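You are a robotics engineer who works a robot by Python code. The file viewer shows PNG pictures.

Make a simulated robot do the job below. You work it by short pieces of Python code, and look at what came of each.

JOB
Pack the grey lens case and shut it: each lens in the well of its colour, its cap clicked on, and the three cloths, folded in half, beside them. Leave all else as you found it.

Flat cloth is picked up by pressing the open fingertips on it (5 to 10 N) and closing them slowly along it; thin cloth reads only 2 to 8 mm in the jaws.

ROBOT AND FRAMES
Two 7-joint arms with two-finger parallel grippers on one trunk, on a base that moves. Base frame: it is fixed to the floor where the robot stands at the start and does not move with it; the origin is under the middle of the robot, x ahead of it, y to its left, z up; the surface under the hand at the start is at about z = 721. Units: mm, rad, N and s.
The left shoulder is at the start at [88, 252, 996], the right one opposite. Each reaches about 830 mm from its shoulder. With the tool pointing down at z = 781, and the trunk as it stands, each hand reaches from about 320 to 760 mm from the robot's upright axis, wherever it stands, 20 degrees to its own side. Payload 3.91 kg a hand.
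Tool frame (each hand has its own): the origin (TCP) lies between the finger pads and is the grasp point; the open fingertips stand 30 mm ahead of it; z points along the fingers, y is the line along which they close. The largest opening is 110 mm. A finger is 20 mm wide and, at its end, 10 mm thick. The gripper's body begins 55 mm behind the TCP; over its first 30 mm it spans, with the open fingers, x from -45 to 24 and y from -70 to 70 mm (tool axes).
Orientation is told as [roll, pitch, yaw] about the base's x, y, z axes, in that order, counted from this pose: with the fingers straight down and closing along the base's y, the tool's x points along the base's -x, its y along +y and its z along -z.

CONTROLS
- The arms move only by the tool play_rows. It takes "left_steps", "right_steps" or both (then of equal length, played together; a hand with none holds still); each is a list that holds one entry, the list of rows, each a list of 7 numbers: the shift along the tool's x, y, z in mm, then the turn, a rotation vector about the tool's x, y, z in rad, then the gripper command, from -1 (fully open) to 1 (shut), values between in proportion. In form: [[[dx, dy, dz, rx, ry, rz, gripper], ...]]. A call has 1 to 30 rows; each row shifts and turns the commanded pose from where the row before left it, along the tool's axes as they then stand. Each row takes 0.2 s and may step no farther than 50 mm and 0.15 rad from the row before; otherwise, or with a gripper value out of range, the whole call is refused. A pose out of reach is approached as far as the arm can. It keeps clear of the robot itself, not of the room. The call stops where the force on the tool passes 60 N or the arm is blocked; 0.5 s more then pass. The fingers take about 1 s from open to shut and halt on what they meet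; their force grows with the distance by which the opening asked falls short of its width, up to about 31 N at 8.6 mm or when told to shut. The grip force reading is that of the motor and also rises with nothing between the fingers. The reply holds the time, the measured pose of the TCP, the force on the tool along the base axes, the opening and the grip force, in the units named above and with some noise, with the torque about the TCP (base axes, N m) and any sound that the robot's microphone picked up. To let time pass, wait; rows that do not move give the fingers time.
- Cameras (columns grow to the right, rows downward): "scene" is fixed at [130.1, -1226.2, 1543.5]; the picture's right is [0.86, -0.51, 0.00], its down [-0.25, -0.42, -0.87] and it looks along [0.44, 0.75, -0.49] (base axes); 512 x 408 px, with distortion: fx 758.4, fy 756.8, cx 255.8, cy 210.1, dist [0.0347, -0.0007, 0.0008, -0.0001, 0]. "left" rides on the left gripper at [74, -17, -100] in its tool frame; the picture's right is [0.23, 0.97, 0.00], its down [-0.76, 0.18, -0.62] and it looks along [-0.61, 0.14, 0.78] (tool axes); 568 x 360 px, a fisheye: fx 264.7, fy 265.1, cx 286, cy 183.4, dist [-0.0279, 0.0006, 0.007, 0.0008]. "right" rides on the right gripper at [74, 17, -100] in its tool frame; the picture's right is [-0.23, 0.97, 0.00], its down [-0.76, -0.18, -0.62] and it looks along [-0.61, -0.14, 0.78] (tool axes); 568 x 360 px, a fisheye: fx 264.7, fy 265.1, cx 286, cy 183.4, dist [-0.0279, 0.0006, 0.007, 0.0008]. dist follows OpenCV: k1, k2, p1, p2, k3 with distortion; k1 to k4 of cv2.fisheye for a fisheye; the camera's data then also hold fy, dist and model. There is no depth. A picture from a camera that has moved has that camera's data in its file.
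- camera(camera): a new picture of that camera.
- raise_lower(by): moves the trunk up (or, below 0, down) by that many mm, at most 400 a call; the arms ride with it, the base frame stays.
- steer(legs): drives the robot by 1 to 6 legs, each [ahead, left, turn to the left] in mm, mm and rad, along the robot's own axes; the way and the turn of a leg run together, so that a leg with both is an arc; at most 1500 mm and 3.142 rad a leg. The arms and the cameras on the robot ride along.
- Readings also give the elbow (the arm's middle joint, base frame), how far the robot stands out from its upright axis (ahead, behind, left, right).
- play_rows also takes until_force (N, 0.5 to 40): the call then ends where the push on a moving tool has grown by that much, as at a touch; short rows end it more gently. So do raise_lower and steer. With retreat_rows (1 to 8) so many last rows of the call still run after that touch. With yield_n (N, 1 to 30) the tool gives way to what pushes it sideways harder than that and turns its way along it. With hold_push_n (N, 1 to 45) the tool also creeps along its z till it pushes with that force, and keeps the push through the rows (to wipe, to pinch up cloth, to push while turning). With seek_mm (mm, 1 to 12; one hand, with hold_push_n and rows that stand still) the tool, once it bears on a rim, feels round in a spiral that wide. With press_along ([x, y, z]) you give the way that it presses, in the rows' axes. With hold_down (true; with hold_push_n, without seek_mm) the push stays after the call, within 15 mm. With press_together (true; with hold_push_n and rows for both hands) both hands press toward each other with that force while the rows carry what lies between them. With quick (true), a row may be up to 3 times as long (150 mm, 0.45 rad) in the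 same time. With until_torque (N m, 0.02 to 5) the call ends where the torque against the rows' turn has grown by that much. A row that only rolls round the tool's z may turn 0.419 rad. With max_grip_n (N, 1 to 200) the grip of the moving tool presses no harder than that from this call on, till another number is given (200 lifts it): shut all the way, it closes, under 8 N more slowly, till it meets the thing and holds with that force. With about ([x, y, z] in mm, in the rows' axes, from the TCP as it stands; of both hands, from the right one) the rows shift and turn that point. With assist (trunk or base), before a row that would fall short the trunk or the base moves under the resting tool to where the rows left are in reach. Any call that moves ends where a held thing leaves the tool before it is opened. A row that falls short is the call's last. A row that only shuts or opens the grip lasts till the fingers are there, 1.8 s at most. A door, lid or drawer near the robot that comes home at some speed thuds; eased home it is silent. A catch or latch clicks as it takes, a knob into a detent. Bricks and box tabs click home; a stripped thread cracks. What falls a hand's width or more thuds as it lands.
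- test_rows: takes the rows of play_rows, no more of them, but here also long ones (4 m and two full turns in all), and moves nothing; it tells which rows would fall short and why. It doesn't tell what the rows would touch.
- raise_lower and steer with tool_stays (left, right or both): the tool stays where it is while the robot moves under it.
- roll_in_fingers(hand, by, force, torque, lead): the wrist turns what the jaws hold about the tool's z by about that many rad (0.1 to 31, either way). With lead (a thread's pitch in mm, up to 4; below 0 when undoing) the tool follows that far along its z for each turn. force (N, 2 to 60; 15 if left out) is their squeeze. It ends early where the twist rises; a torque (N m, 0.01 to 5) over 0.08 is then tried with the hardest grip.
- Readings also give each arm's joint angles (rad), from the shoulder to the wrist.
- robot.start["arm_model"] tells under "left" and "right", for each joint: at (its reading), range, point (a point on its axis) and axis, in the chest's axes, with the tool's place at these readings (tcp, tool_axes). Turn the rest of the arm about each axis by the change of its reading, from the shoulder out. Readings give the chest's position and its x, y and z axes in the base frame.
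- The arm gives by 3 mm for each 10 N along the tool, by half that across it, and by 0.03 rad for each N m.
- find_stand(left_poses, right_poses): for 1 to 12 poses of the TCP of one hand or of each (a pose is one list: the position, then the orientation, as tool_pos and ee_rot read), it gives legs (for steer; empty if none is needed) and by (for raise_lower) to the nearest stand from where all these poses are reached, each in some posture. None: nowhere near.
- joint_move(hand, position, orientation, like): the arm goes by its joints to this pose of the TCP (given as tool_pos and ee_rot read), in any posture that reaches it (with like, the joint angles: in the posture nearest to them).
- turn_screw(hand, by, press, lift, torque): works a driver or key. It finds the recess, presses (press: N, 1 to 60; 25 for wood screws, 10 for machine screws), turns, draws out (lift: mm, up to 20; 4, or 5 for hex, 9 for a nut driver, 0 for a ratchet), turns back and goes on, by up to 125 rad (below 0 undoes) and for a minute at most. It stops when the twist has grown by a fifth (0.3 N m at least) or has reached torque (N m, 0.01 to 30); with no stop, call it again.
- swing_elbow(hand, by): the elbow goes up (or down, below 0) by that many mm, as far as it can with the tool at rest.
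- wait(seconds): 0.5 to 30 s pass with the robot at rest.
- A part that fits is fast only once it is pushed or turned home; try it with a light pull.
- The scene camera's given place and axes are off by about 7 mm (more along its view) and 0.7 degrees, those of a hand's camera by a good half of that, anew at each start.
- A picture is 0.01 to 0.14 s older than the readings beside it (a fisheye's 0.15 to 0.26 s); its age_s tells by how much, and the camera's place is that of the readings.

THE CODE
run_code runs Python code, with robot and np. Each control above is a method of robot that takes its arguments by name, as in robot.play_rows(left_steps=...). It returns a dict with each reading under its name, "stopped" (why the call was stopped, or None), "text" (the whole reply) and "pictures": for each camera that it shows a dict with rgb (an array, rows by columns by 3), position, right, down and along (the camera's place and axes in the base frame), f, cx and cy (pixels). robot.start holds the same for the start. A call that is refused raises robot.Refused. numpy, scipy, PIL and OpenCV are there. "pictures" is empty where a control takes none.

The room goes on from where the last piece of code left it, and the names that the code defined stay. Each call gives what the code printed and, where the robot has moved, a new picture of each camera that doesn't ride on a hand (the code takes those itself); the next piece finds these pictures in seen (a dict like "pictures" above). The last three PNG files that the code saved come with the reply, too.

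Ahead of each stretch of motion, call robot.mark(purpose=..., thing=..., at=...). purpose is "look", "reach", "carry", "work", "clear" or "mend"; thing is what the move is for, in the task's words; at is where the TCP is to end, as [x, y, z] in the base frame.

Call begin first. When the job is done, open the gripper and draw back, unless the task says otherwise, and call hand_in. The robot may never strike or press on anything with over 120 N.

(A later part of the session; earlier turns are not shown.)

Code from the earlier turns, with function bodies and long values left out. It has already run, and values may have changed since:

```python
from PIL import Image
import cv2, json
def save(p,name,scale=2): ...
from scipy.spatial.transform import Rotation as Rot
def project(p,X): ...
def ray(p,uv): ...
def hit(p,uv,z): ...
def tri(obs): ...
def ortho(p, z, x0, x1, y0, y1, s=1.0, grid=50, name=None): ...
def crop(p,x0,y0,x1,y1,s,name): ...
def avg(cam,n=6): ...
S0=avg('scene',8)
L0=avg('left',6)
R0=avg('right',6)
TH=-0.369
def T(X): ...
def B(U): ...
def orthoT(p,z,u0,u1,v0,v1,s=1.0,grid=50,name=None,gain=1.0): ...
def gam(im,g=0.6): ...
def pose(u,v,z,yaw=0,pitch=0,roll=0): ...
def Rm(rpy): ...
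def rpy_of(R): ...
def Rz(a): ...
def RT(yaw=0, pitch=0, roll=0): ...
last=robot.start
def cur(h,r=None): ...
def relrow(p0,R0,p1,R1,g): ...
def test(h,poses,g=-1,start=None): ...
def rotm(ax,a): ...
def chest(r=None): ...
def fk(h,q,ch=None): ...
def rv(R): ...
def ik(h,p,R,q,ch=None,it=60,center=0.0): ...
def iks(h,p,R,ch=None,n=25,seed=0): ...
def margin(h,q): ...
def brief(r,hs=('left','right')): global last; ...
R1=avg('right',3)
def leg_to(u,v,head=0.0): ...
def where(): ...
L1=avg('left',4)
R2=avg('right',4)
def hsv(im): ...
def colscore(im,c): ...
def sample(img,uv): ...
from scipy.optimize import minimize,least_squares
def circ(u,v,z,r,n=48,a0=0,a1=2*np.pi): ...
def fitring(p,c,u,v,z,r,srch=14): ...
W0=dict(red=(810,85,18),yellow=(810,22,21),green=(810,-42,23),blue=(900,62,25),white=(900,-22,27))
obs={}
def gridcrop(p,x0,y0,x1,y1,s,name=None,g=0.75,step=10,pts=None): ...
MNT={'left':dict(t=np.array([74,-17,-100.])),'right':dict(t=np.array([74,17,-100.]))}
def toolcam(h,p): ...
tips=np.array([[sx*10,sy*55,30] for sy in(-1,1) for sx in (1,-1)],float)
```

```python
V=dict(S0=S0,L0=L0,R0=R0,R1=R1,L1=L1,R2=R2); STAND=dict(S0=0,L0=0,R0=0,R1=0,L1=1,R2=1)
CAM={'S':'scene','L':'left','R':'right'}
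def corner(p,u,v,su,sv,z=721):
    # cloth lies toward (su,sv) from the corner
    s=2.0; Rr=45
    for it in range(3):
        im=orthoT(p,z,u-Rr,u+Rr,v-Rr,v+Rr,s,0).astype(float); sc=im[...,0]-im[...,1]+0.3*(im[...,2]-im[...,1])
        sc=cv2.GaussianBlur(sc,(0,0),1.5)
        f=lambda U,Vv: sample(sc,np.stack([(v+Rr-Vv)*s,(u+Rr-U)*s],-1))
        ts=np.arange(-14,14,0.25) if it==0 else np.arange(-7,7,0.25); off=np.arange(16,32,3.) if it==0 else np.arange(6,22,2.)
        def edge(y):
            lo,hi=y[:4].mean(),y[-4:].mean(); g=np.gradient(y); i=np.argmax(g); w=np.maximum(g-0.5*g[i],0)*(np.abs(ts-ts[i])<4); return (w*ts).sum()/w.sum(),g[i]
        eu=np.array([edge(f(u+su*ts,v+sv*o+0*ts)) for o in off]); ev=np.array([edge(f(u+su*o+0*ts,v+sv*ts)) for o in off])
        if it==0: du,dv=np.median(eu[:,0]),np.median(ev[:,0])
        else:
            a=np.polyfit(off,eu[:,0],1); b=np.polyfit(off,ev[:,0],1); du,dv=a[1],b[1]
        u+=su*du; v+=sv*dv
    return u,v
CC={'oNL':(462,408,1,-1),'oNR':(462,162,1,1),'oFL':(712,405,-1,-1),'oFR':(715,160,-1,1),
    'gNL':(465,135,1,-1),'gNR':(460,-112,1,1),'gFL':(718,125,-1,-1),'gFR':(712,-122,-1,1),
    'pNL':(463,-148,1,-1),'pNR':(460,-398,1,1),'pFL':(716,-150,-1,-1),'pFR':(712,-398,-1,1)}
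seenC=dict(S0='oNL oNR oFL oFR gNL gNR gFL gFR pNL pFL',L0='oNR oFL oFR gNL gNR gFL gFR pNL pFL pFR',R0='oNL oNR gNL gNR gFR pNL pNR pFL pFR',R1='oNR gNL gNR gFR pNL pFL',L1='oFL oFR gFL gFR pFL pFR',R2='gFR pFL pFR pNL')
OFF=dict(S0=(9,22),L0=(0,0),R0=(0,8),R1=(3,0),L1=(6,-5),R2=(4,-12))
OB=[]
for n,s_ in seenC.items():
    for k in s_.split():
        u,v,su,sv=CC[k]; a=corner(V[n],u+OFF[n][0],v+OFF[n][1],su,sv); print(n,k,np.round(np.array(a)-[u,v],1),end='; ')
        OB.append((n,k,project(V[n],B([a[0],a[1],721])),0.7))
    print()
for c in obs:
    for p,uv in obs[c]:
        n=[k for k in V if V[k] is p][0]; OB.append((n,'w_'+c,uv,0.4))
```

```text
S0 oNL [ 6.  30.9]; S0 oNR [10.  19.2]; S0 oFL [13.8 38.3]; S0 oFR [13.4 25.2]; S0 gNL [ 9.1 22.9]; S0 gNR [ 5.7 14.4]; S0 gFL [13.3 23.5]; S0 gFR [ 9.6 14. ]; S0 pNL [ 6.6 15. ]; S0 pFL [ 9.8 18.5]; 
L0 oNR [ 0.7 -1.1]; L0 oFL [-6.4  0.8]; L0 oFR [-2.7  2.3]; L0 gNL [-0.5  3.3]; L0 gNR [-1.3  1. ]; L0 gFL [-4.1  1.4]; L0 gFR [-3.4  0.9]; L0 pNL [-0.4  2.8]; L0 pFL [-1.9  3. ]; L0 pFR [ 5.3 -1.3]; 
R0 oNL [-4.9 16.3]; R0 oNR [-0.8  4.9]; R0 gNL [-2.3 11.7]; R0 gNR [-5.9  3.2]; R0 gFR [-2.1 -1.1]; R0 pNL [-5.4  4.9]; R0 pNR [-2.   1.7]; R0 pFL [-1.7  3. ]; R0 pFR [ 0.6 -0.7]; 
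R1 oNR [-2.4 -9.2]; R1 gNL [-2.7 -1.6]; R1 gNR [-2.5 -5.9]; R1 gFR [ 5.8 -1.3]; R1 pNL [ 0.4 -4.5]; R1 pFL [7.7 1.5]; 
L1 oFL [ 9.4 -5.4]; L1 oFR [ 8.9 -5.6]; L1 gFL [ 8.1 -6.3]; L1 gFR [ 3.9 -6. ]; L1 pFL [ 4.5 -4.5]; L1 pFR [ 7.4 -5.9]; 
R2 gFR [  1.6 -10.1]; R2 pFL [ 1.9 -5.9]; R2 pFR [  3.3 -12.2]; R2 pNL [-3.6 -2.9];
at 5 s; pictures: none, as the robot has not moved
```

```python
OB+= [('S0','lidL',np.array([380.3,154.8]),1.),('R1','lidL',np.array([13.5,236.5]),1.),
      ('S0','lidR',np.array([501.,326.]),1.),('R2','lidR',np.array([20.5,132.]),1.5),('L1','lidR',np.array([65.5,222.]),1.5),
      ('L1','cFL',np.array([383.,108.]),1.),('R1','cFL',np.array([137.,181.]),1.),('S0','cFL',np.array([260.5,252.5]),1.),('L0','cFL',np.array([195.,187.]),1.),
      ('L1','cFR',np.array([101.,57.5]),1.),('R2','cFR',np.array([246.5,15.5]),1.),('R0','cFR',np.array([222.5,213.5]),1.),('L0','cFR',np.array([24.,101.]),1.),
      ('L1','cBR',np.array([107.,143.]),1.),('R2','cBR',np.array([127.5,61.5]),1.),('L0','cBR',np.array([26.,155.]),1.)]
TIPOBS={'left':np.array([(197.0,110.2),(195.6,139.5),(382.0,148.5),(370,174)]),'right':np.array([(191.7,153.0),(203.8,178.8),(385.2,113.5),(386.3,143.5)])}
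MNT['left']['t']=np.array([74,-17,-100.]); MNT['right']['t']=np.array([74,17,-100.])
# exact nominal axes
def nomC(s):
    t=np.array([74,17*s,-100.]); C=MNT['right' if s>0 else 'left']['C']; return C
print(MNT['left']['C'].T.round(4).tolist(),MNT['right']['C'].T.round(4).tolist())
def adj(p,m,d=None,sd=None):
    q=dict(p); C=np.stack([p['right'],p['down'],p['along']],1); pos=p['position']+C@m[:3]; C=C@Rot.from_rotvec(m[3:]).as_matrix()
    if d is not None: pos=pos+d[:3]; C=Rot.from_rotvec(d[3:]).as_matrix()@C
    if sd is not None:
        Q=Rz(sd[2]); o=B([300,0,0]); pos=Q@(pos-o)+o+[sd[0],sd[1],0]; C=Q@C
    q['position']=pos; q['right'],q['down'],q['along']=C.T; return q
def runBA(ref=1,zt=721.,zs=2.0,verbose=True):
    names=sorted({o[1] for o in OB}); vs=[n for n in V if n[0]!='S' and any(o[0]==n for o in OB)]; sts=sorted({STAND[n] for n in V}-{ref})
    X0=np.array([tri([(V[n],uv) for n,k,uv,s in OB if k==nm])[0] if nm not in CC else B([CC[nm][0],CC[nm][1],721]) for nm in names])
    by={n:[o for o in OB if o[0]==n] for n in V}
    def unpack(x):
        M=dict(zip(('scene','left','right'),x[:18].reshape(3,6))); i=18
        D=dict(zip(vs,x[i:i+6*len(vs)].reshape(-1,6))); i+=6*len(vs)
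        SD=dict(zip(sts,x[i:i+3*len(sts)].reshape(-1,3))); i+=3*len(sts)
        return M,D,SD,x[i],x[i+1],dict(zip(names,x[i+2:].reshape(-1,3)))
    def cams(M,D,SD): return {n:adj(V[n],M[CAM[n[0]]],D.get(n),SD.get(STAND[n]) if n[0]!='S' else None) for n in V}
    def res(x):
        M,D,SD,z0,zw,X=unpack(x); Cs=cams(M,D,SD); r=[]
        for n,os in by.items():
            if os: r.append(((project(Cs[n],np.array([X[o[1]] for o in os]))-np.array([o[2] for o in os]))/np.array([o[3] for o in os])[:,None]).ravel())
        for h in ('left','right'):
            r.append(((project(adj(toolcam(h,L0),M[h]),tips)-TIPOBS[h])/1.0).ravel()); r.append(M[h]/([2.5]*3+[0.005]*3))
        r.append(M['scene']/([6]*3+[0.01]*3))
        for n in vs: r.append(D[n]/([2]*3+[0.004]*3))
        for s in sts: r.append(SD[s]/[6,6,0.008])
        r.append([(z0-zt)/zs]); r.append([(X[k][2]-z0-0.5)/0.5 for k in names if k in CC]); r.append([(X[k][2]-zw)/0.1 for k in names if k.startswith('w_')])
        return np.concatenate(r)
    x0=np.r_[np.zeros(18+6*len(vs)+3*len(sts)),721,745,X0.ravel()]
    sc=np.r_[([1]*3+[0.003]*3)*(3+len(vs)),[1,1,0.003]*len(sts),np.ones(2+X0.size)]
    o=least_squares(res,x0,x_scale=sc,loss='soft_l1',f_scale=1.5,max_nfev=60)
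    M,D,SD,z0,zw,X=unpack(o.x)
    if verbose:
        print('cost',o.cost,len(o.fun),'z0',z0,'zw',zw)
        for k in M: print(k,M[k][:3],np.degrees(M[k][3:]))
        for k in D: print(k,T(D[k][:3]),np.degrees(T(D[k][3:])))
        print(SD)
        for k in X: print(k,T(X[k]).round(1),end='; ')
    return M,D,SD,X,cams(M,D,SD)
M,D,SD,X,Cs=runBA()
```

```text
[[0.2269, 0.974, -0.0011], [-0.7618, 0.1769, -0.6232], [-0.6067, 0.1423, 0.7821]] [[-0.2266, 0.974, -0.0009], [-0.7624, -0.1779, -0.6222], [-0.6062, -0.1403, 0.7829]]
cost 44.86728612761108 245 z0 721.0233859578234 zw 742.1159465055462
scene [ 0.54  3.69 -1.03] [-0.53  0.08  0.8 ]
left [-2.47  0.54 -1.42] [-0.44 -0.1   0.11]
right [-1.18 -2.47  5.77] [-0.41  0.    0.11]
L0 [-1.73 -0.74  0.73] [ 0.15 -0.07 -0.07]
R0 [1.33 0.32 0.14] [-0.14 -0.16  0.14]
R1 [ 0.81  0.09 -1.41] [ 0.16  0.4  -1.18]
L1 [-2.28 -0.12  1.31] [ 0.04  0.02 -0.05]
R2 [ 1.53  0.64 -0.53] [-0.08 -0.12  0.11]
{0: array([ 3.98, -4.65, -0.01])}
cBR [ 946.1 -404.1  748.3]; cFL [769.8 101.7 744.8]; cFR [ 763.6 -400.9  748.9]; gFL [728.  118.1 721.5]; gFR [ 717.2 -131.4  721.4]; gNL [475.  133.2 721.5]; gNR [ 464.  -116.9  721.6]; lidL [993.6 101.2 934.2]; lidR [ 988.2 -404.4  934.3]; oFL [724.6 402.2 721.5]; oFR [726.  154.2 721.5]; oNL [471.6 407.1 721.5]; oNR [473.3 155.2 721.4]; pFL [ 721.5 -156.3  721.7]; pFR [ 719.1 -406.3  721.6]; pNL [ 467.7 -151.1  721.5]; pNR [ 465.  -400.5  721.5]; w_blue [898.7  46.6 742.1]; w_green [813.1 -52.  742.1]; w_red [814.1  69.5 742.1]; w_white [898.2 -32.9 742.1]; w_yellow [813.7  10.  742.1];
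at 5 s; pictures: none, as the robot has not moved
```

```python
def campose(h,tp,tR,cal=True):
    q=dict(L0 if h=='left' else R0); q['position']=tp+tR@MNT[h]['t']; q['right'],q['down'],q['along']=(tR@MNT[h]['C']).T
    return adj(q,M[h]) if cal else q
mask=np.zeros((360,568),np.uint8); cv2.circle(mask,(286,183),285,1,-1)
for poly in ([(60,360),(58,335),(90,255),(82,230),(108,184),(135,190),(300,228),(455,241),(478,290),(500,360)],[(118,188),(150,131),(185,107),(198,110),(196,140),(163,205)],[(382,148),(395,150),(420,182),(450,243),(395,243),(369,175)]):
    cv2.fillPoly(mask,[np.array(poly,np.int32)],0)
MASK={'left':mask,'right':np.ascontiguousarray(np.roll(mask[:,::-1],5,1))}
def visible(h,cam,Xs):
    uv=project(cam,Xs).round().astype(int); ok=(uv[:,0]>=3)&(uv[:,0]<565)&(uv[:,1]>=3)&(uv[:,1]<357)
    ok[ok]=MASK[h][uv[ok,1],uv[ok,0]]>0; return ok
def lidblock(camT,XsT):
    t=np.linspace(0.02,0.98,80)[:,None,None]; Pn=camT*t+XsT[None]*(1-t)
    a=np.radians(12.5); du=Pn[...,0]-950; dz=Pn[...,2]-750; s=du*np.sin(a)+dz*np.cos(a); d=du*np.cos(a)-dz*np.sin(a)
    return ((s>0)&(s<190)&(d>0)&(d<42)&(Pn[...,1]>-405)&(Pn[...,1]<102)).any(0)
strip=np.array([[u,v,735] for u in (1000,1020,1040,1065,1090) for v in np.arange(-400,161,40)],float)
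q0=np.array(last['left_joint angles']); res=[]
rg=np.random.default_rng(1)
for i in range(6000):
    U=np.array([rg.uniform(930,1120),rg.uniform(200,330),rg.uniform(820,1050)]); yaw,pit,rol=rg.uniform(-0.9,3.5),0,0
    tilt=Rot.from_rotvec(B([rg.uniform(-0.8,0.3),rg.uniform(-1.0,0.1),0])).as_matrix(); tR=tilt@RT(yaw)
    cam=campose('left',B(U),tR); ok=visible('left',cam,B(strip))&~lidblock(T(cam['position']),strip)
    if ok.mean()>0.72:
        q,e,a,pts=ik('left',B(U),tR,q0,None,50)
        if e<1 and a<0.01: res.append((ok.mean(),U,rpy_of(tR)-[0,0,TH],q,T(cam['position'])))
res.sort(key=lambda x:-x[0]); print(len(res))
for x in res[:15]: print(round(x[0],2),*x[1:])
```

```text
194
1.0 [1015.17  307.77  849.76] [0.33 0.14 2.94] [ 2.33  0.46 -1.91  0.48 -0.91  1.48 -0.25] [1085.3   346.46  948.34]
1.0 [1032.66  315.28  937.78] [0.4  0.66 2.64] [ 2.36  0.64 -1.65  0.61 -0.82  1.35 -0.7 ] [1064.9   362.92 1051.02]
1.0 [1035.63  244.5   949.03] [0.3  0.44 3.04] [ 2.53  0.59 -1.86  0.96 -1.08  1.15  0.13] [1068.15  289.6  1063.22]
1.0 [1068.7   201.24  936.19] [0.41 0.41 2.96] [ 2.4   0.3  -1.79  0.41 -0.89  1.33 -0.19] [1112.76  252.08 1043.92]
1.0 [1074.76  260.    940.94] [0.2  0.59 2.6 ] [ 2.38  0.4  -1.69  0.41 -0.98  1.3  -0.62] [1102.26  288.92 1061.52]
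1.0 [1057.63  260.59  935.45] [0.22 0.8  2.56] [ 2.34  0.67 -1.62  0.87 -0.95  1.04 -0.59] [1066.8   304.17 1054.4 ]
1.0 [1037.71  219.43  920.73] [0.41 0.71 2.88] [ 2.38  0.72 -1.73  1.13 -1.02  0.88 -0.16] [1052.95  275.81 1033.52]
1.0 [1045.16  289.56  851.27] [0.52 0.74 2.7 ] [ 2.17  0.6  -1.6   0.56 -0.7   1.24 -0.84] [1075.45  349.46  959.09]
1.0 [1055.32  241.74  986.89] [0.51 0.78 2.91] [ 2.41  0.67 -1.64  0.91 -0.88  1.01 -0.33] [1066.95  307.15 1095.14]
1.0 [1006.35  308.1   917.79] [0.08 0.27 3.09] [ 2.56  0.64 -1.96  1.01 -1.23  1.3   0.26] [1052.4   333.79 1033.34]
1.0 [1023.59  251.18  897.12] [0.61 0.63 3.  ] [ 2.31  0.77 -1.71  1.06 -0.82  0.97 -0.27] [1051.37  322.19  998.69]
1.0 [1035.77  267.87  856.13] [0.33 0.38 2.71] [ 2.3   0.5  -1.79  0.6  -0.92  1.33 -0.46] [1089.76  299.78  966.58]
1.0 [1050.62  225.97 1045.98] [0.29 0.55 2.84] [ 2.58  0.41 -1.76  0.59 -0.98  1.35 -0.21] [1079.62  266.94 1162.66]
1.0 [1040.62  271.59  933.13] [0.24 0.36 3.01] [ 2.49  0.54 -1.87  0.79 -1.07  1.26  0.02] [1082.09  309.67 1046.98]
1.0 [1031.87  222.93  855.57] [0.71 0.56 3.1 ] [ 2.23  0.7  -1.71  1.01 -0.75  0.92 -0.24] [1064.36  302.52  949.07]
at 5 s; pictures: none, as the robot has not moved
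```

```python
q0=np.array(last['right_joint angles']); res=[]
for i in range(9000):
    U=np.array([rg.uniform(960,1120),rg.uniform(-600,-490),rg.uniform(830,1080)]); yaw=rg.uniform(1.5,3.2)
    tilt=Rot.from_rotvec(B([rg.uniform(-0.3,0.6),rg.uniform(-1.0,0.1),0])).as_matrix(); tR=tilt@RT(yaw)
    cam=campose('right',B(U),tR); ok=visible('right',cam,B(strip))&~lidblock(T(cam['position']),strip)
    if ok.mean()>0.8:
        q,e,a,pts=ik('right',B(U),tR,q0,None,50)
        if e<1 and a<0.01: res.append((ok.mean(),U,rpy_of(tR)-[0,0,TH],q,T(cam['position']),T(pts[5]),T(pts[3])))
res.sort(key=lambda x:-x[0]); print(len(res))
for x in res[:15]: print(round(x[0],2),*x[1:])
```

```text
16
1.0 [ 985.08 -496.45  842.14] [-0.19  0.19  2.99] [ 2.2   0.81 -1.46  0.84  1.65 -1.43 -2.98] [1033.66 -537.35  943.68] [ 943.8  -526.33 1025.18] [ 636.92 -503.88 1000.68]
0.92 [1003.84 -499.43  845.98] [0.06 0.16 2.93] [ 2.26  0.65 -1.56  0.67  1.47 -1.49 -2.9 ] [1057.09 -521.54  950.95] [ 976.2  -482.34 1033.18] [ 668.98 -460.18 1013.13]
0.92 [1001.32 -493.25  834.3 ] [-0.01  0.19  2.99] [ 2.23  0.71 -1.53  0.78  1.51 -1.43 -2.93] [1051.95 -517.14  940.17] [ 965.13 -489.22 1020.77] [ 657.04 -478.5  1005.05]
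0.92 [ 994.46 -529.72  841.28] [-0.13  0.18  2.78] [ 2.23  0.74 -1.5   0.66  1.59 -1.44 -2.87] [1036.97 -574.72  943.8 ] [ 954.42 -540.51 1026.69] [ 651.24 -486.25 1006.31]
0.91 [1015.41 -531.98  895.58] [0.12 0.22 2.85] [ 2.34  0.54 -1.57  0.41  1.39 -1.51 -2.97] [1062.37 -549.97 1004.28] [ 982.04 -497.41 1079.43] [ 684.02 -428.63 1037.78]
0.87 [1030.1  -532.22  894.87] [-0.67  0.18  2.48] [ 2.24  0.68 -1.33  0.32  1.93 -1.35 -2.95] [1034.21 -624.66  970.92] [ 936.72 -608.97 1041.48] [ 662.16 -470.52 1014.41]
0.87 [ 982.62 -510.32  872.08] [-0.31  0.02  2.76] [ 2.27  0.65 -1.45  0.41  1.75 -1.62 -2.98] [1032.46 -576.91  958.26] [ 957.33 -563.31 1052.77] [ 667.88 -461.11 1020.28]
0.87 [1020.86 -567.58  905.4 ] [0.07 0.37 2.88] [ 2.34  0.68 -1.53  0.56  1.39 -1.37 -2.98] [1051.04 -585.01 1019.99] [ 958.25 -536.77 1082.14] [ 660.63 -469.6  1035.34]
0.87 [ 975.62 -498.9   861.76] [-0.05  0.05  2.77] [ 2.28  0.71 -1.53  0.72  1.56 -1.61 -2.76] [1031.74 -542.01  958.38] [ 962.72 -503.79 1051.25] [ 656.85 -477.64 1019.06]
0.87 [ 996.8  -533.69  883.37] [0.24 0.12 2.72] [ 2.32  0.4  -1.64  0.19  1.35 -1.6  -2.95] [1055.69 -551.74  986.09] [ 993.08 -482.74 1066.37] [ 701.57 -386.96 1032.8 ]
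0.84 [ 995.81 -514.41  920.51] [0.19 0.13 2.67] [ 2.39  0.46 -1.62  0.34  1.36 -1.67 -2.81] [1050.05 -539.41 1024.32] [ 989.28 -470.4  1105.22] [ 692.43 -404.06 1052.72]
0.84 [ 986.69 -527.77  875.85] [0.06 0.17 2.81] [ 2.31  0.73 -1.55  0.75  1.44 -1.54 -2.79] [1035.83 -555.44  981.51] [ 958.4  -506.1  1062.49] [ 652.83 -482.22 1025.98]
0.83 [1018.16 -492.88  897.44] [0.08 0.22 2.77] [ 2.34  0.56 -1.56  0.58  1.4  -1.54 -2.76] [1062.17 -518.14 1005.92] [ 984.72 -462.35 1081.96] [ 680.33 -435.89 1038.03]
0.83 [1009.61 -556.28  854.36] [-0.1   0.36  2.84] [ 2.23  0.81 -1.5   0.74  1.54 -1.28 -2.93] [1036.58 -590.94  965.79] [ 940.54 -555.4  1031.36] [ 637.25 -503.28 1007.28]
0.83 [1008.15 -499.44  874.43] [-0.16  0.29  2.83] [ 2.26  0.79 -1.48  0.85  1.56 -1.37 -2.79] [1040.56 -541.75  981.69] [ 946.85 -511.5  1053.89] [ 640.91 -498.5  1014.98]
at 5 s; pictures: none, as the robot has not moved
```

```python
def blob(p,c,uv,rad=7,thr=0.5):
    sc=colscore(p['rgb'],c); x0,y0=int(round(uv[0])),int(round(uv[1])); w=sc[y0-rad:y0+rad+1,x0-rad:x0+rad+1]
    lo=np.percentile(w,15); hi=np.percentile(w,92); w=np.clip((w-lo)/(hi-lo),0,1); w=np.clip((w-thr+0.15)/0.3,0,1)
    yy,xx=np.mgrid[y0-rad:y0+rad+1,x0-rad:x0+rad+1]; return np.array([(w*xx).sum(),(w*yy).sum()])/w.sum()
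for nm,os in dict(redtop=[('S0',(244.3,229.5)),('L1',(423,112)),('L0',(226,208))],yeltop=[('S0',(244.2,210.2)),('L1',(449.5,130))]).items():
    o=[(Cs[n],blob(V[n],'blue',uv)) for n,uv in os]; Xx,e=tri(o); print(nm,T(Xx),e,[x[1] for x in o])
    for (n,uv),x in zip(os,o): OB.append((n,nm,x[1],0.5))
for nm,os in dict(wcap=[('S0',(275.6,238.8)),('L1',(404.5,135)),('R1',(133,201))],ycap=[('S0',(325.9,236.9)),('R1',(96.5,193.3))]).items():
    o=[(Cs[n],np.array(uv)) for n,uv in os]; Xx,e=tri(o); print(nm,T(Xx),e)
    for (n,uv),x in zip(os,o): OB.append((n,nm,x[1],0.6))
for c,(u,v,r_) in W0.items():
    w=T(X['w_'+c]); print(c,fitring(Cs['L1'],c,w[0],w[1],742,r_,4)[0],fitring(Cs['S0'],c,w[0],w[1],742,r_,4)[0])
orthoT(Cs['L1'],742,760,960,-100,120,5,10,'a.png',1.5)
orthoT(Cs['S0'],742,760,960,-100,120,5,10,'b.png',1.7)
gridcrop(S0,225,195,345,265,10,'c.png')
for z in (760,770,780): print(T(hit(Cs['S0'],(502.5,399),z)))
```

```text
redtop [749.47 169.92 761.21] [array([ 0. , -0.5]), array([-0.2,  0.3]), array([ 0.1, -0.6])] [array([244.51, 229.79]), array([423.78, 112.48]), array([224.42, 209.56])]
yeltop [758.98 238.4  766.67] [array([-0.,  0.]), array([-0.,  0.])] [array([243.89, 209.56]), array([450.1 , 129.75])]
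wcap [812.86 174.68 728.18] [array([-0.1,  0.2]), array([ 0.1, -0. ]), array([-0.2,  0.1])]
ycap [914.93 165.01 727.54] [array([ 0. , -0.1]), array([ 0.1, -0.1])]
red [814.19  69.57  17.08] [814.42  69.75  17.06]
yellow [813.7    9.9   19.18] [813.91  10.01  19.26]
green [813.23 -52.02  21.32] [812.98 -52.06  21.23]
blue [898.53  46.46  23.  ] [898.97  46.76  23.28]
white [898.2  -32.9   25.51] [898.21 -33.17  25.65]
[1039.09 -358.41  760.  ]
[1033.  -367.9  770. ]
[1026.91 -377.39  780.  ]
at 5 s; pictures: a.png, b.png, c.png
```

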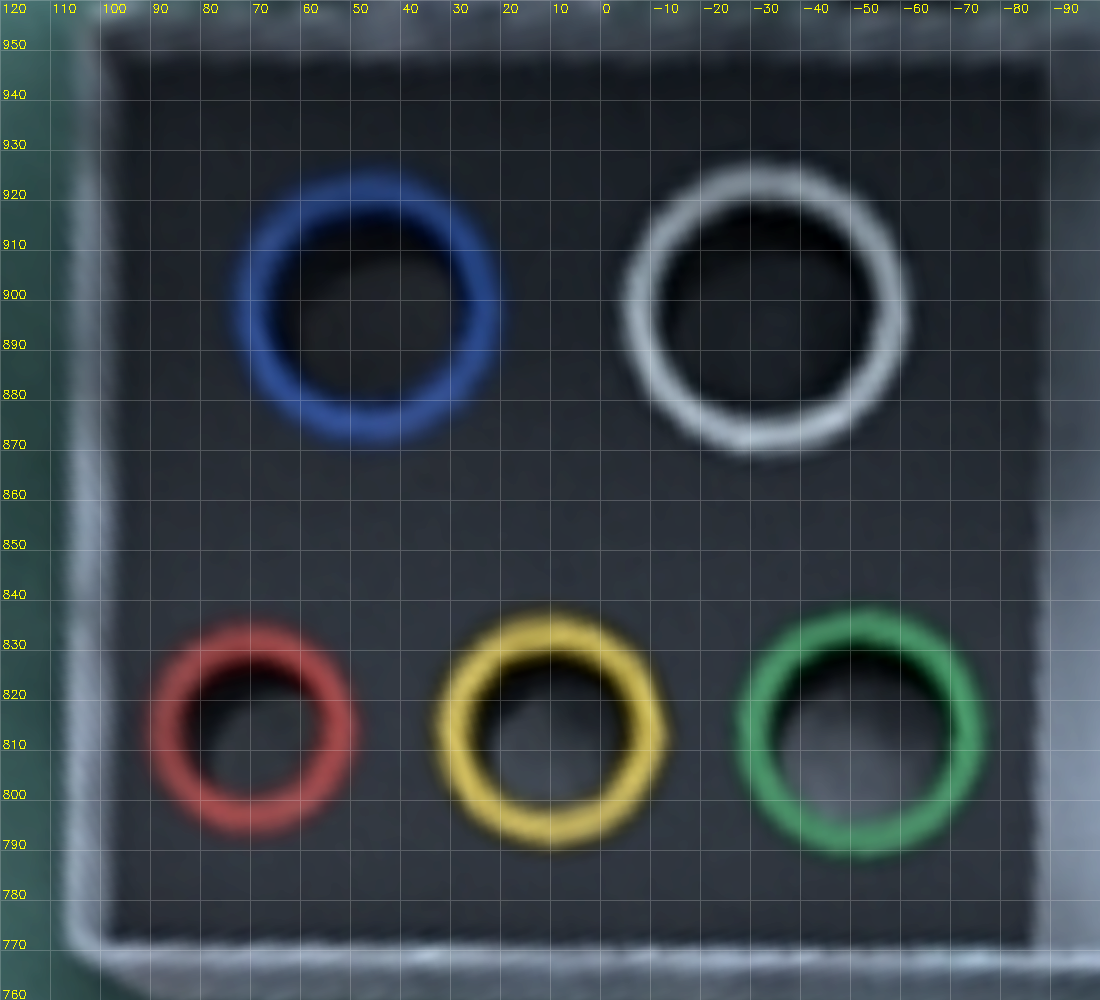

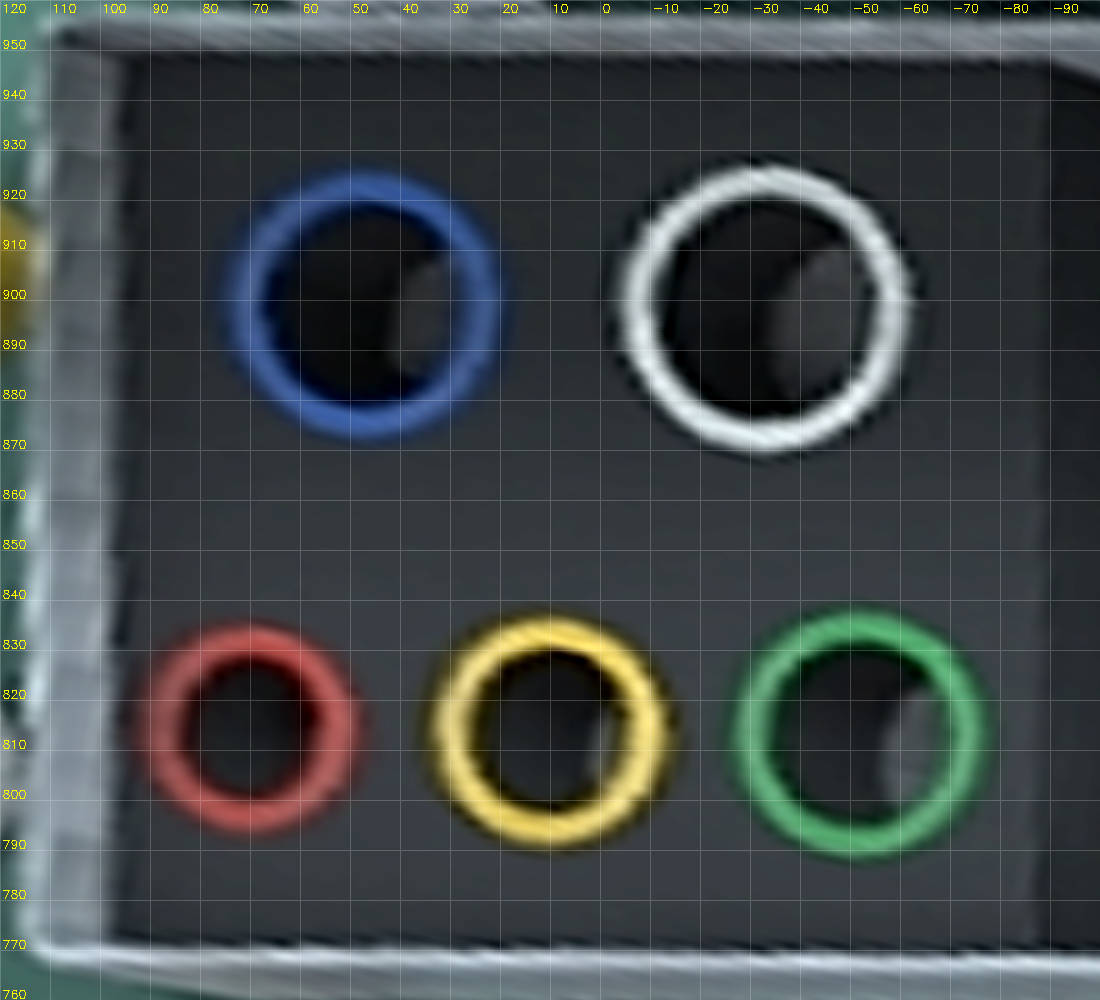

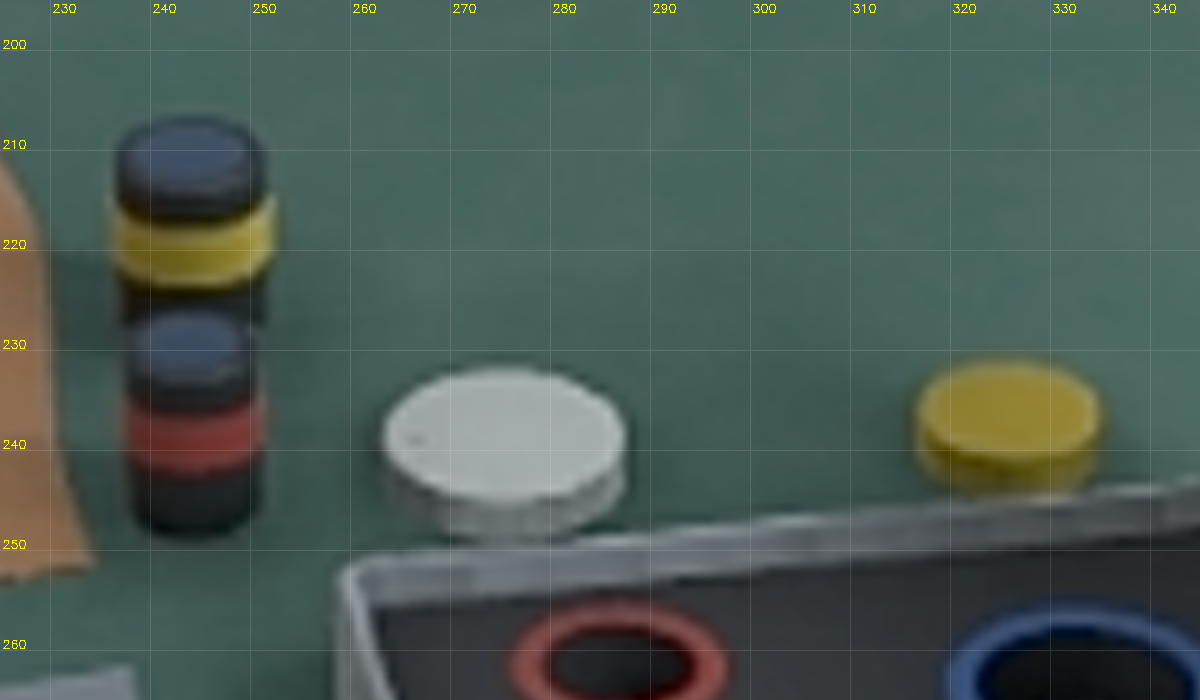

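```python
from scipy.spatial.transform import Slerp
G={'left':-1.0,'right':-1.0}
def gw(w): return float(np.clip(1-w/55.,-1,1))
def dense(p0,R0_,wps,rad=60):
    # wps: list of (pos base, R); corners are rounded
    Ps=[np.array(p0,float)]+[np.array(w[0],float) for w in wps]; Rs=[R0_]+[w[1] for w in wps]; n=len(Ps)-1
    sl=Slerp(np.arange(n+1),Rot.from_matrix(Rs)); ts=np.linspace(0,n,60*n+1)
    lin=lambda t: np.array([np.interp(t,np.arange(n+1),[p[k] for p in Ps]) for k in range(3)]).T
    Pd=lin(ts); Ls=[max(np.linalg.norm(Ps[i+1]-Ps[i]),1e-6) for i in range(n)]
    for i in range(1,n):
        a=min(0.48,rad/Ls[i-1]); b=min(0.48,rad/Ls[i]); A,Bq=lin(i-a),lin(i+b)
        m=(ts>=i-a)&(ts<=i+b); s=np.where(ts[m]<i,0.5*(ts[m]-(i-a))/a,0.5+0.5*(ts[m]-i)/b)[:,None]
        Pd[m]=(1-s)**2*A+2*s*(1-s)*Ps[i]+s**2*Bq
    return Pd,sl(ts)
def plan(h,wps,step=42,astep=0.13,n=None,rad=60,start=None,ease=True):
    p0,R0_=start or cur(h); Pd,Rd=dense(p0,R0_,wps,rad)
    dl=np.linalg.norm(np.diff(Pd,axis=0),axis=1)/step; da=(Rd[:-1].inv()*Rd[1:]).magnitude()/astep
    s=np.r_[0,np.cumsum(np.maximum(dl,da)+1e-9)]; S=s[-1]
    if n is None: n=max(2,int(np.ceil(S+(1.2 if ease else 0))))
    w=np.ones(n)
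    if ease and n>=3: w[0]=0.55; w[-1]=0.35
    if ease and n>=6: w[-2]=0.8
    ss=np.cumsum(w)/w.sum()*S; ss[-1]=S
    sl=Slerp(s,Rd); return [(np.array([np.interp(x,s,Pd[:,k]) for k in range(3)]),sl(min(x,S)).as_matrix()) for x in ss]
def torows(h,poses,g=None,start=None,gspan=(0,1)):
    p,R=start or cur(h); rows=[]; g0=G[h]; g=g0 if g is None else g; n=len(poses)
    for i,(q,Q) in enumerate(poses):
        f=np.clip(((i+1)/n-gspan[0])/max(gspan[1]-gspan[0],1e-6),0,1)
        rows.append([float(x) for x in relrow(p,R,q,Q,g0+(g-g0)*f)]); p,R=q,Q
    return rows
def play(rows,show=True,**kw):
    # rows: dict hand -> list of rows
    n=len(next(iter(rows.values())))
    for i in range(0,n,30):
        r=robot.play_rows(**{h+'_steps':[rw[i:i+30]] for h,rw in rows.items()},**kw)
        for h,rw in rows.items(): G[h]=rw[i:i+30][-1][6]
        brief(r,tuple(rows) if show else ())
        if r['stopped']: break
    return r
def check(rows):
    t=robot.test_rows(**{h+'_steps':[rw[:30]] for h,rw in rows.items()})['text']; return t
def go(h,wps,w=None,gspan=(0,1),dry=False,step=42,astep=0.13,rad=60,ease=True,**kw):
    poses=plan(h,[(B(a),b) for a,b in wps],step,astep,rad=rad,ease=ease); rows={h:torows(h,poses,None if w is None else gw(w),gspan=gspan)}
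    t=check(rows)
    if dry or 'would fall short: row' in t: print(len(poses),t); return None
    return play(rows,**kw)
def shot(h,n=2,name=None):
    p=avg(h,n); p['tcp']=cur(h); p['w']=last[h+'_width']
    if name: V[name]=p; STAND[name]=STANDNO
    return p
def cal(p,h): return adj(p,M[h])
STANDNO=1
Y90=RT(np.pi/2)
print(go('left',[([749.5,170,835],Y90)],w=62,dry=True))
```

```text
14 every row is in reach
None
at 5 s; pictures: scene
```

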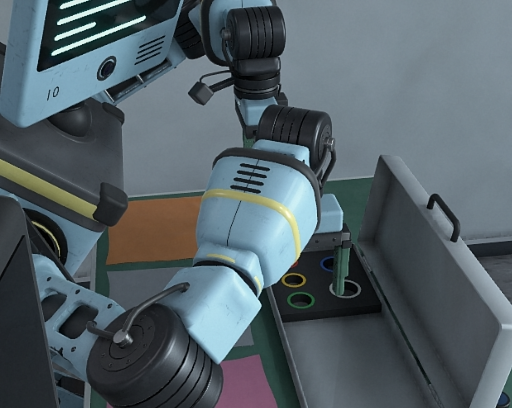

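```python
robot.mark(purpose='reach',thing='red lens',at=list(B([749.5,170,776])))
go('left',[([749.5,170,825],Y90)],w=62)
L2=shot('left',3,'L2'); save(L2,'a.png',2)
c=cal(L2,'left'); orthoT(c,761,690,830,110,290,6,10,'b.png',1.4)
```

```text
t 8.7 stopped: None
left T [748.1 171.3 825. ] rpy [-0.    0.    1.57] F [0.1 0.  0. ] w 62.1 gf 0.0 q [ 2.55  0.82 -1.94  2.11 -1.41  1.36 -0.34]
  | left joints allow a turn about the tool's z of: [2.618, -3.316]
at 9 s; pictures: scene, a.png, b.png
```

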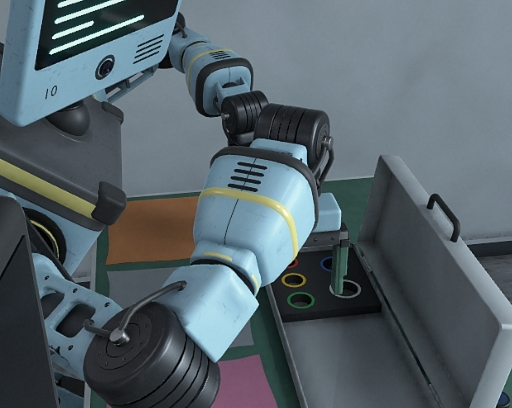

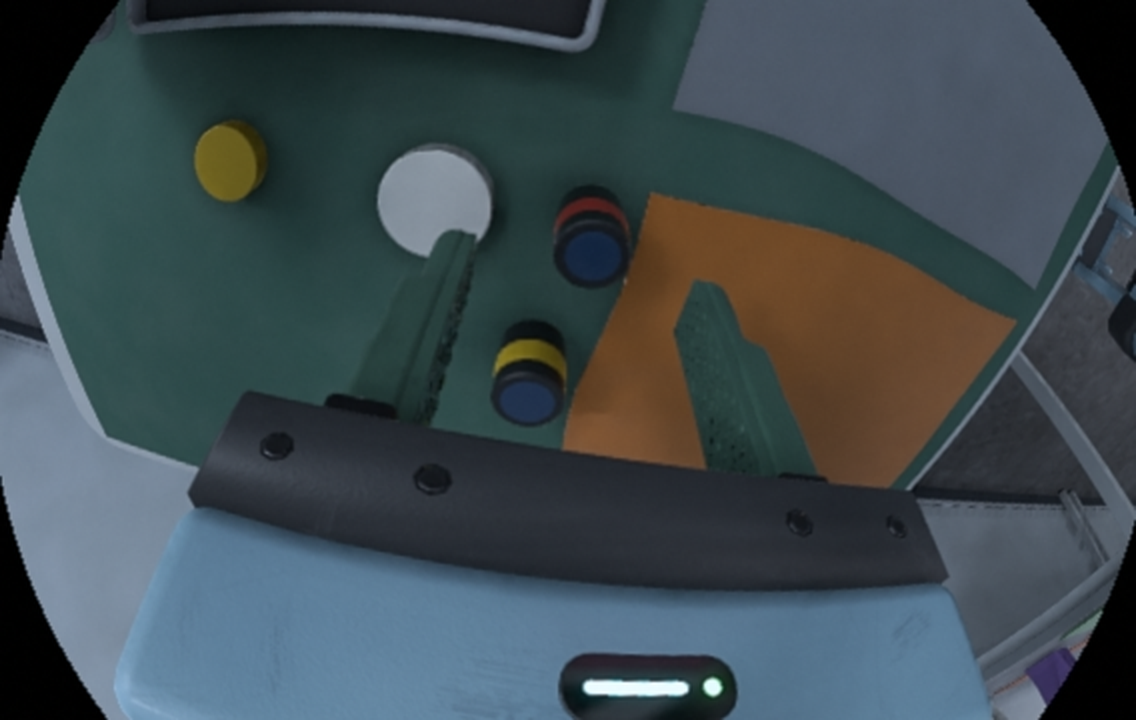

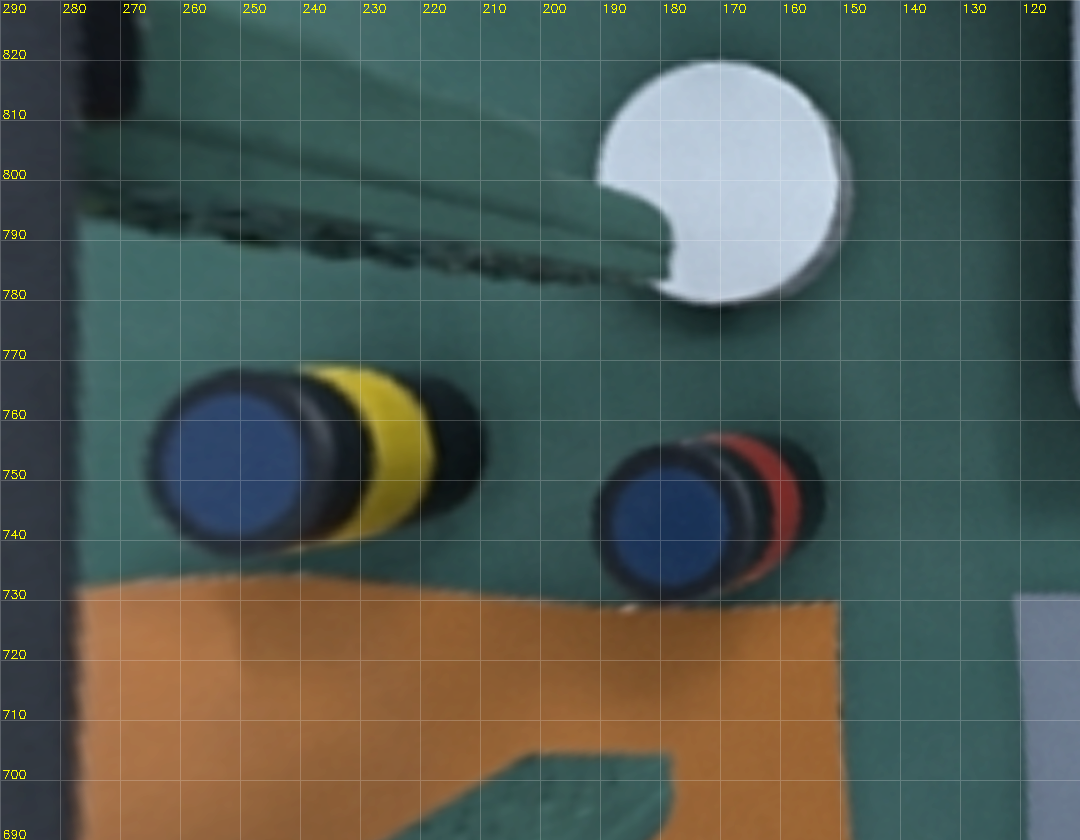

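```python
def fitdisc(p,img,u,v,z,r,a0=0,a1=2*np.pi,d=1.0,srch=8,fixr=False,sig=0.6):
    # edge fit: img is higher inside than outside
    img=cv2.GaussianBlur(img.astype(float),(0,0),sig)
    def f(x):
        rr=r if fixr else x[2]
        return -(sample(img,project(p,circ(x[0],x[1],z,rr-d,64,a0,a1)))-sample(img,project(p,circ(x[0],x[1],z,rr+d,64,a0,a1)))).mean()
    best=min(((f([u+a,v+b,r]),u+a,v+b) for a in np.arange(-srch,srch+.1,1.) for b in np.arange(-srch,srch+.1,1.)))
    x0=np.array([best[1],best[2],r]); o=minimize(f,x0,method='Nelder-Mead',options=dict(xatol=0.02,fatol=0.01,initial_simplex=x0+np.r_[np.zeros((1,3)),np.eye(3)*0.7]))
    return o.x,-o.fun
c=cal(L2,'left'); im=L2['rgb']
for nm,col,u,v,z,r_ in (('redtop','blue',743,178,761,10),('yeltop','blue',753,250,766,12),('wcap','white',808,183,728,25),('ycap','yellow',912,172,728,18)):
    x,s=fitdisc(c,colscore(im,col),u,v,z,r_); print(nm,x,s); OB.append(('L2',nm,project(c,B([x[0],x[1],z])),0.5 if 'top' in nm else 0.8))
for k in 'oFR oNR gFL gNL'.split():
    u,v,su,sv=CC[k]; w=T(X[k]); a=corner(c,w[0]-4,w[1]+6,su,sv); print(k,np.array(a)-w[:2]); OB.append(('L2',k,project(c,B([a[0],a[1],721])),0.8))
tips62=np.array([[sx*10,sy*31.05,30] for sy in(-1,1) for sx in (1,-1)],float)
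uv=project(adj(toolcam('left',L0),M['left']),tips62); print(uv)
gridcrop(L2,200,80,380,190,6,'a.png',pts=uv)
M,D,SD,X,Cs=runBA(zs=4)
```

```text
redtop [742.32 178.38   9.66] 16.491281839900985
yeltop [753.13 246.33  11.26] 13.80254980235577
wcap [806.17 184.83  24.2 ] 59.90885044279161
ycap [907.49 176.38  18.27] 30.804071070686998
oFR [-5.39  9.01]
oNR [-4.51  6.  ]
gFL [-5.31  8.97]
gNL [-4.    5.24]
[[238.99 116.88]
 [234.51 147.26]
 [346.28 139.2 ]
 [335.25 166.57]]
cost 53.85450435846627 287 z0 719.561868466959 zw 740.9291469735617
scene [ 0.66  3.96 -3.17] [-0.48 -0.07  0.62]
left [-2.64  0.62 -1.83] [-0.41 -0.03  0.11]
right [-1.26 -2.6   5.86] [-0.46  0.05  0.05]
L0 [-1.99 -0.31  0.71] [ 0.19 -0.08 -0.01]
R0 [ 1.17  0.07 -0.05] [-0.15 -0.14  0.12]
R1 [ 0.82 -0.09 -1.47] [ 0.16  0.35 -1.17]
L1 [-3.8   2.11  1.41] [0.08 0.08 0.14]
R2 [ 0.76  1.64 -0.73] [-0.03 -0.1   0.28]
L2 [ 2.85 -4.69  0.67] [-0.06 -0.02 -0.22]
{0: array([ 1.01, -2.95, -0.01])}
cBR [ 946.4 -401.5  746.1]; cFL [767.1 105.7 743.6]; cFR [ 763.  -399.   747.2]; gFL [725.3 122.2 720. ]; gFR [ 715.2 -128.6  719.9]; gNL [471.  135.1 720.1]; gNR [ 461.1 -115.6  720.1]; lidL [991.5 106.1 933.9]; lidR [ 987.9 -401.7  933.8]; oFL [720.5 407.7 720.1]; oFR [723.2 158.6 720. ]; oNL [466.5 410.7 720.1]; oNR [469.1 157.6 720. ]; pFL [ 719.6 -153.6  720.3]; pFR [ 718.3 -404.6  720.1]; pNL [ 464.9 -149.8  720.1]; pNR [ 463.3 -399.8  720.1]; redtop [745.6 173.7 761. ]; w_blue [896.7  50.9 740.9]; w_green [811.1 -48.5 740.9]; w_red [811.6  73.5 740.9]; w_white [896.5 -28.9 740.9]; w_yellow [811.5  13.7 740.9]; wcap [810.2 180.4 726.1]; ycap [913.5 172.1 724.9]; yeltop [756.2 243.5 764.6];
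at 9 s; pictures: a.png
```

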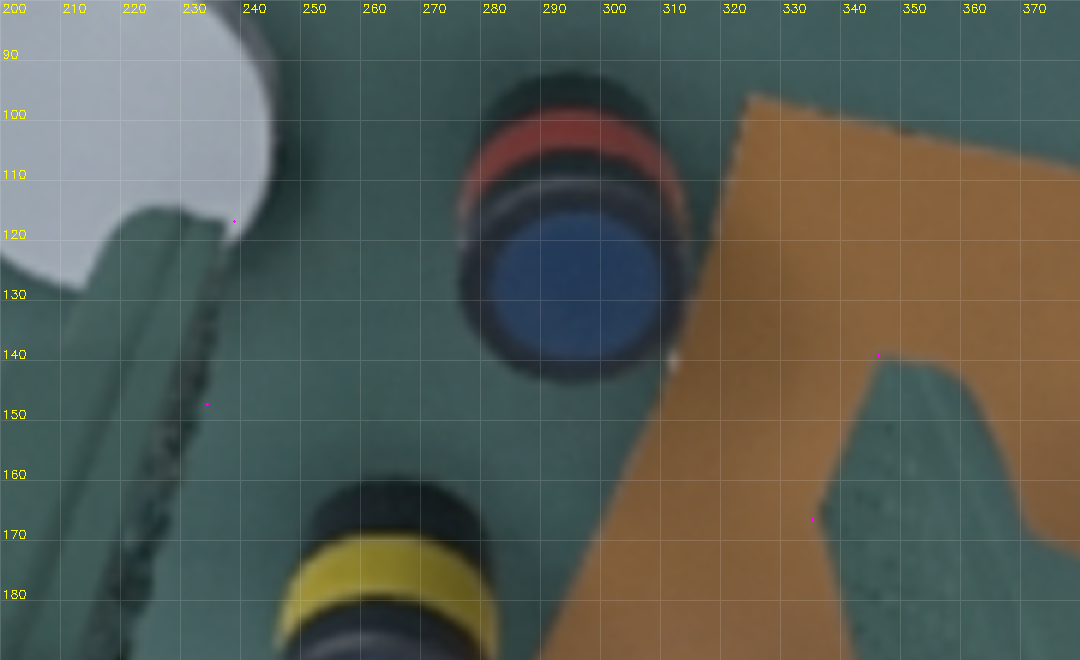

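```python
def grip(h,w=0,**kw):
    return play({h:[[0,0,0,0,0,0,gw(w)]]},**kw)
go('left',[([742.5,178.3,800],Y90),([742.5,178.3,775],Y90)],w=46,step=22,rad=15)
L3=shot('left',2); c=cal(L3,'left')
print(fitdisc(c,colscore(L3['rgb'],'blue'),742.5,178,760.5,9.7))
gridcrop(L3,200,90,380,240,6,'a.png')
```

```text
t 10.0 stopped: None
left T [742.2 177.9 775.6] rpy [-0.    0.    1.57] F [-0.1 -0.1 -0.1] w 45.9 gf 0.1 q [ 2.48  0.83 -2.02  2.13 -1.53  1.27 -0.31]
  | left joints allow a turn about the tool's z of: [2.618, -3.316]
(array([741.58, 177.81,   9.73]), np.float64(16.904277275573858))
at 10 s; pictures: scene, a.png
```

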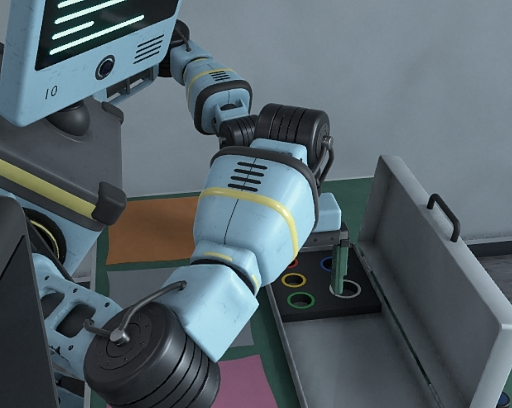

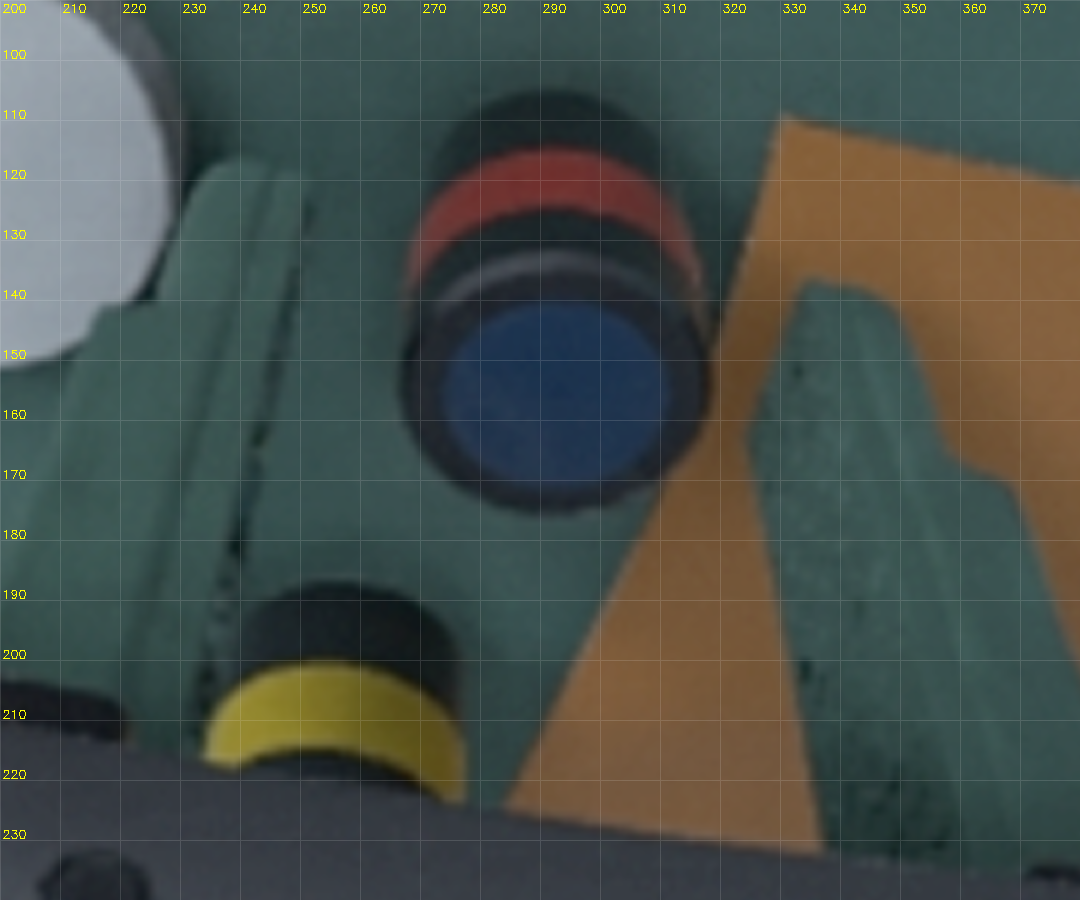

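```python
grip('left')
robot.mark(purpose='carry',thing='red lens',at=list(B([808.7,78.2,779])))
go('left',[([742.3,178,832],Y90),([808.7,78.2,832],Y90),([808.7,78.2,812],Y90)],step=32,rad=25)
L4=shot('left',3,'L4'); c=cal(L4,'left'); tz=T(cur('left')[0])
print('lens',fitdisc(c,colscore(L4['rgb'],'blue'),tz[0],tz[1],tz[2]-15.1,9.7),tz)
orthoT(c,740.5,760,940,-10,130,6,10,'a.png',1.5); save(L4,'b.png')
```

```text
t 10.5 stopped: None
left T [742.  177.9 775.5] rpy [-0.    0.    1.57] F [-0.3 -0.   0.2] w 26.7 gf 30.9 q [ 2.48  0.83 -2.02  2.13 -1.53  1.27 -0.31]
  | left joints allow a turn about the tool's z of: [2.618, -3.316]
t 12.3 stopped: None
left T [809.1  78.6 811.8] rpy [0.   0.   1.57] F [ 0.2  0.2 -0.6] w 26.7 gf 31.1 q [ 2.47  0.49 -1.9   1.78 -1.37  1.33 -0.34]
  | left joints allow a turn about the tool's z of: [2.618, -3.665]
lens (array([809.51,  78.57,   9.73]), np.float64(13.346649378151096)) [809.1   78.62 811.8 ]
at 12 s; pictures: scene, a.png, b.png
```

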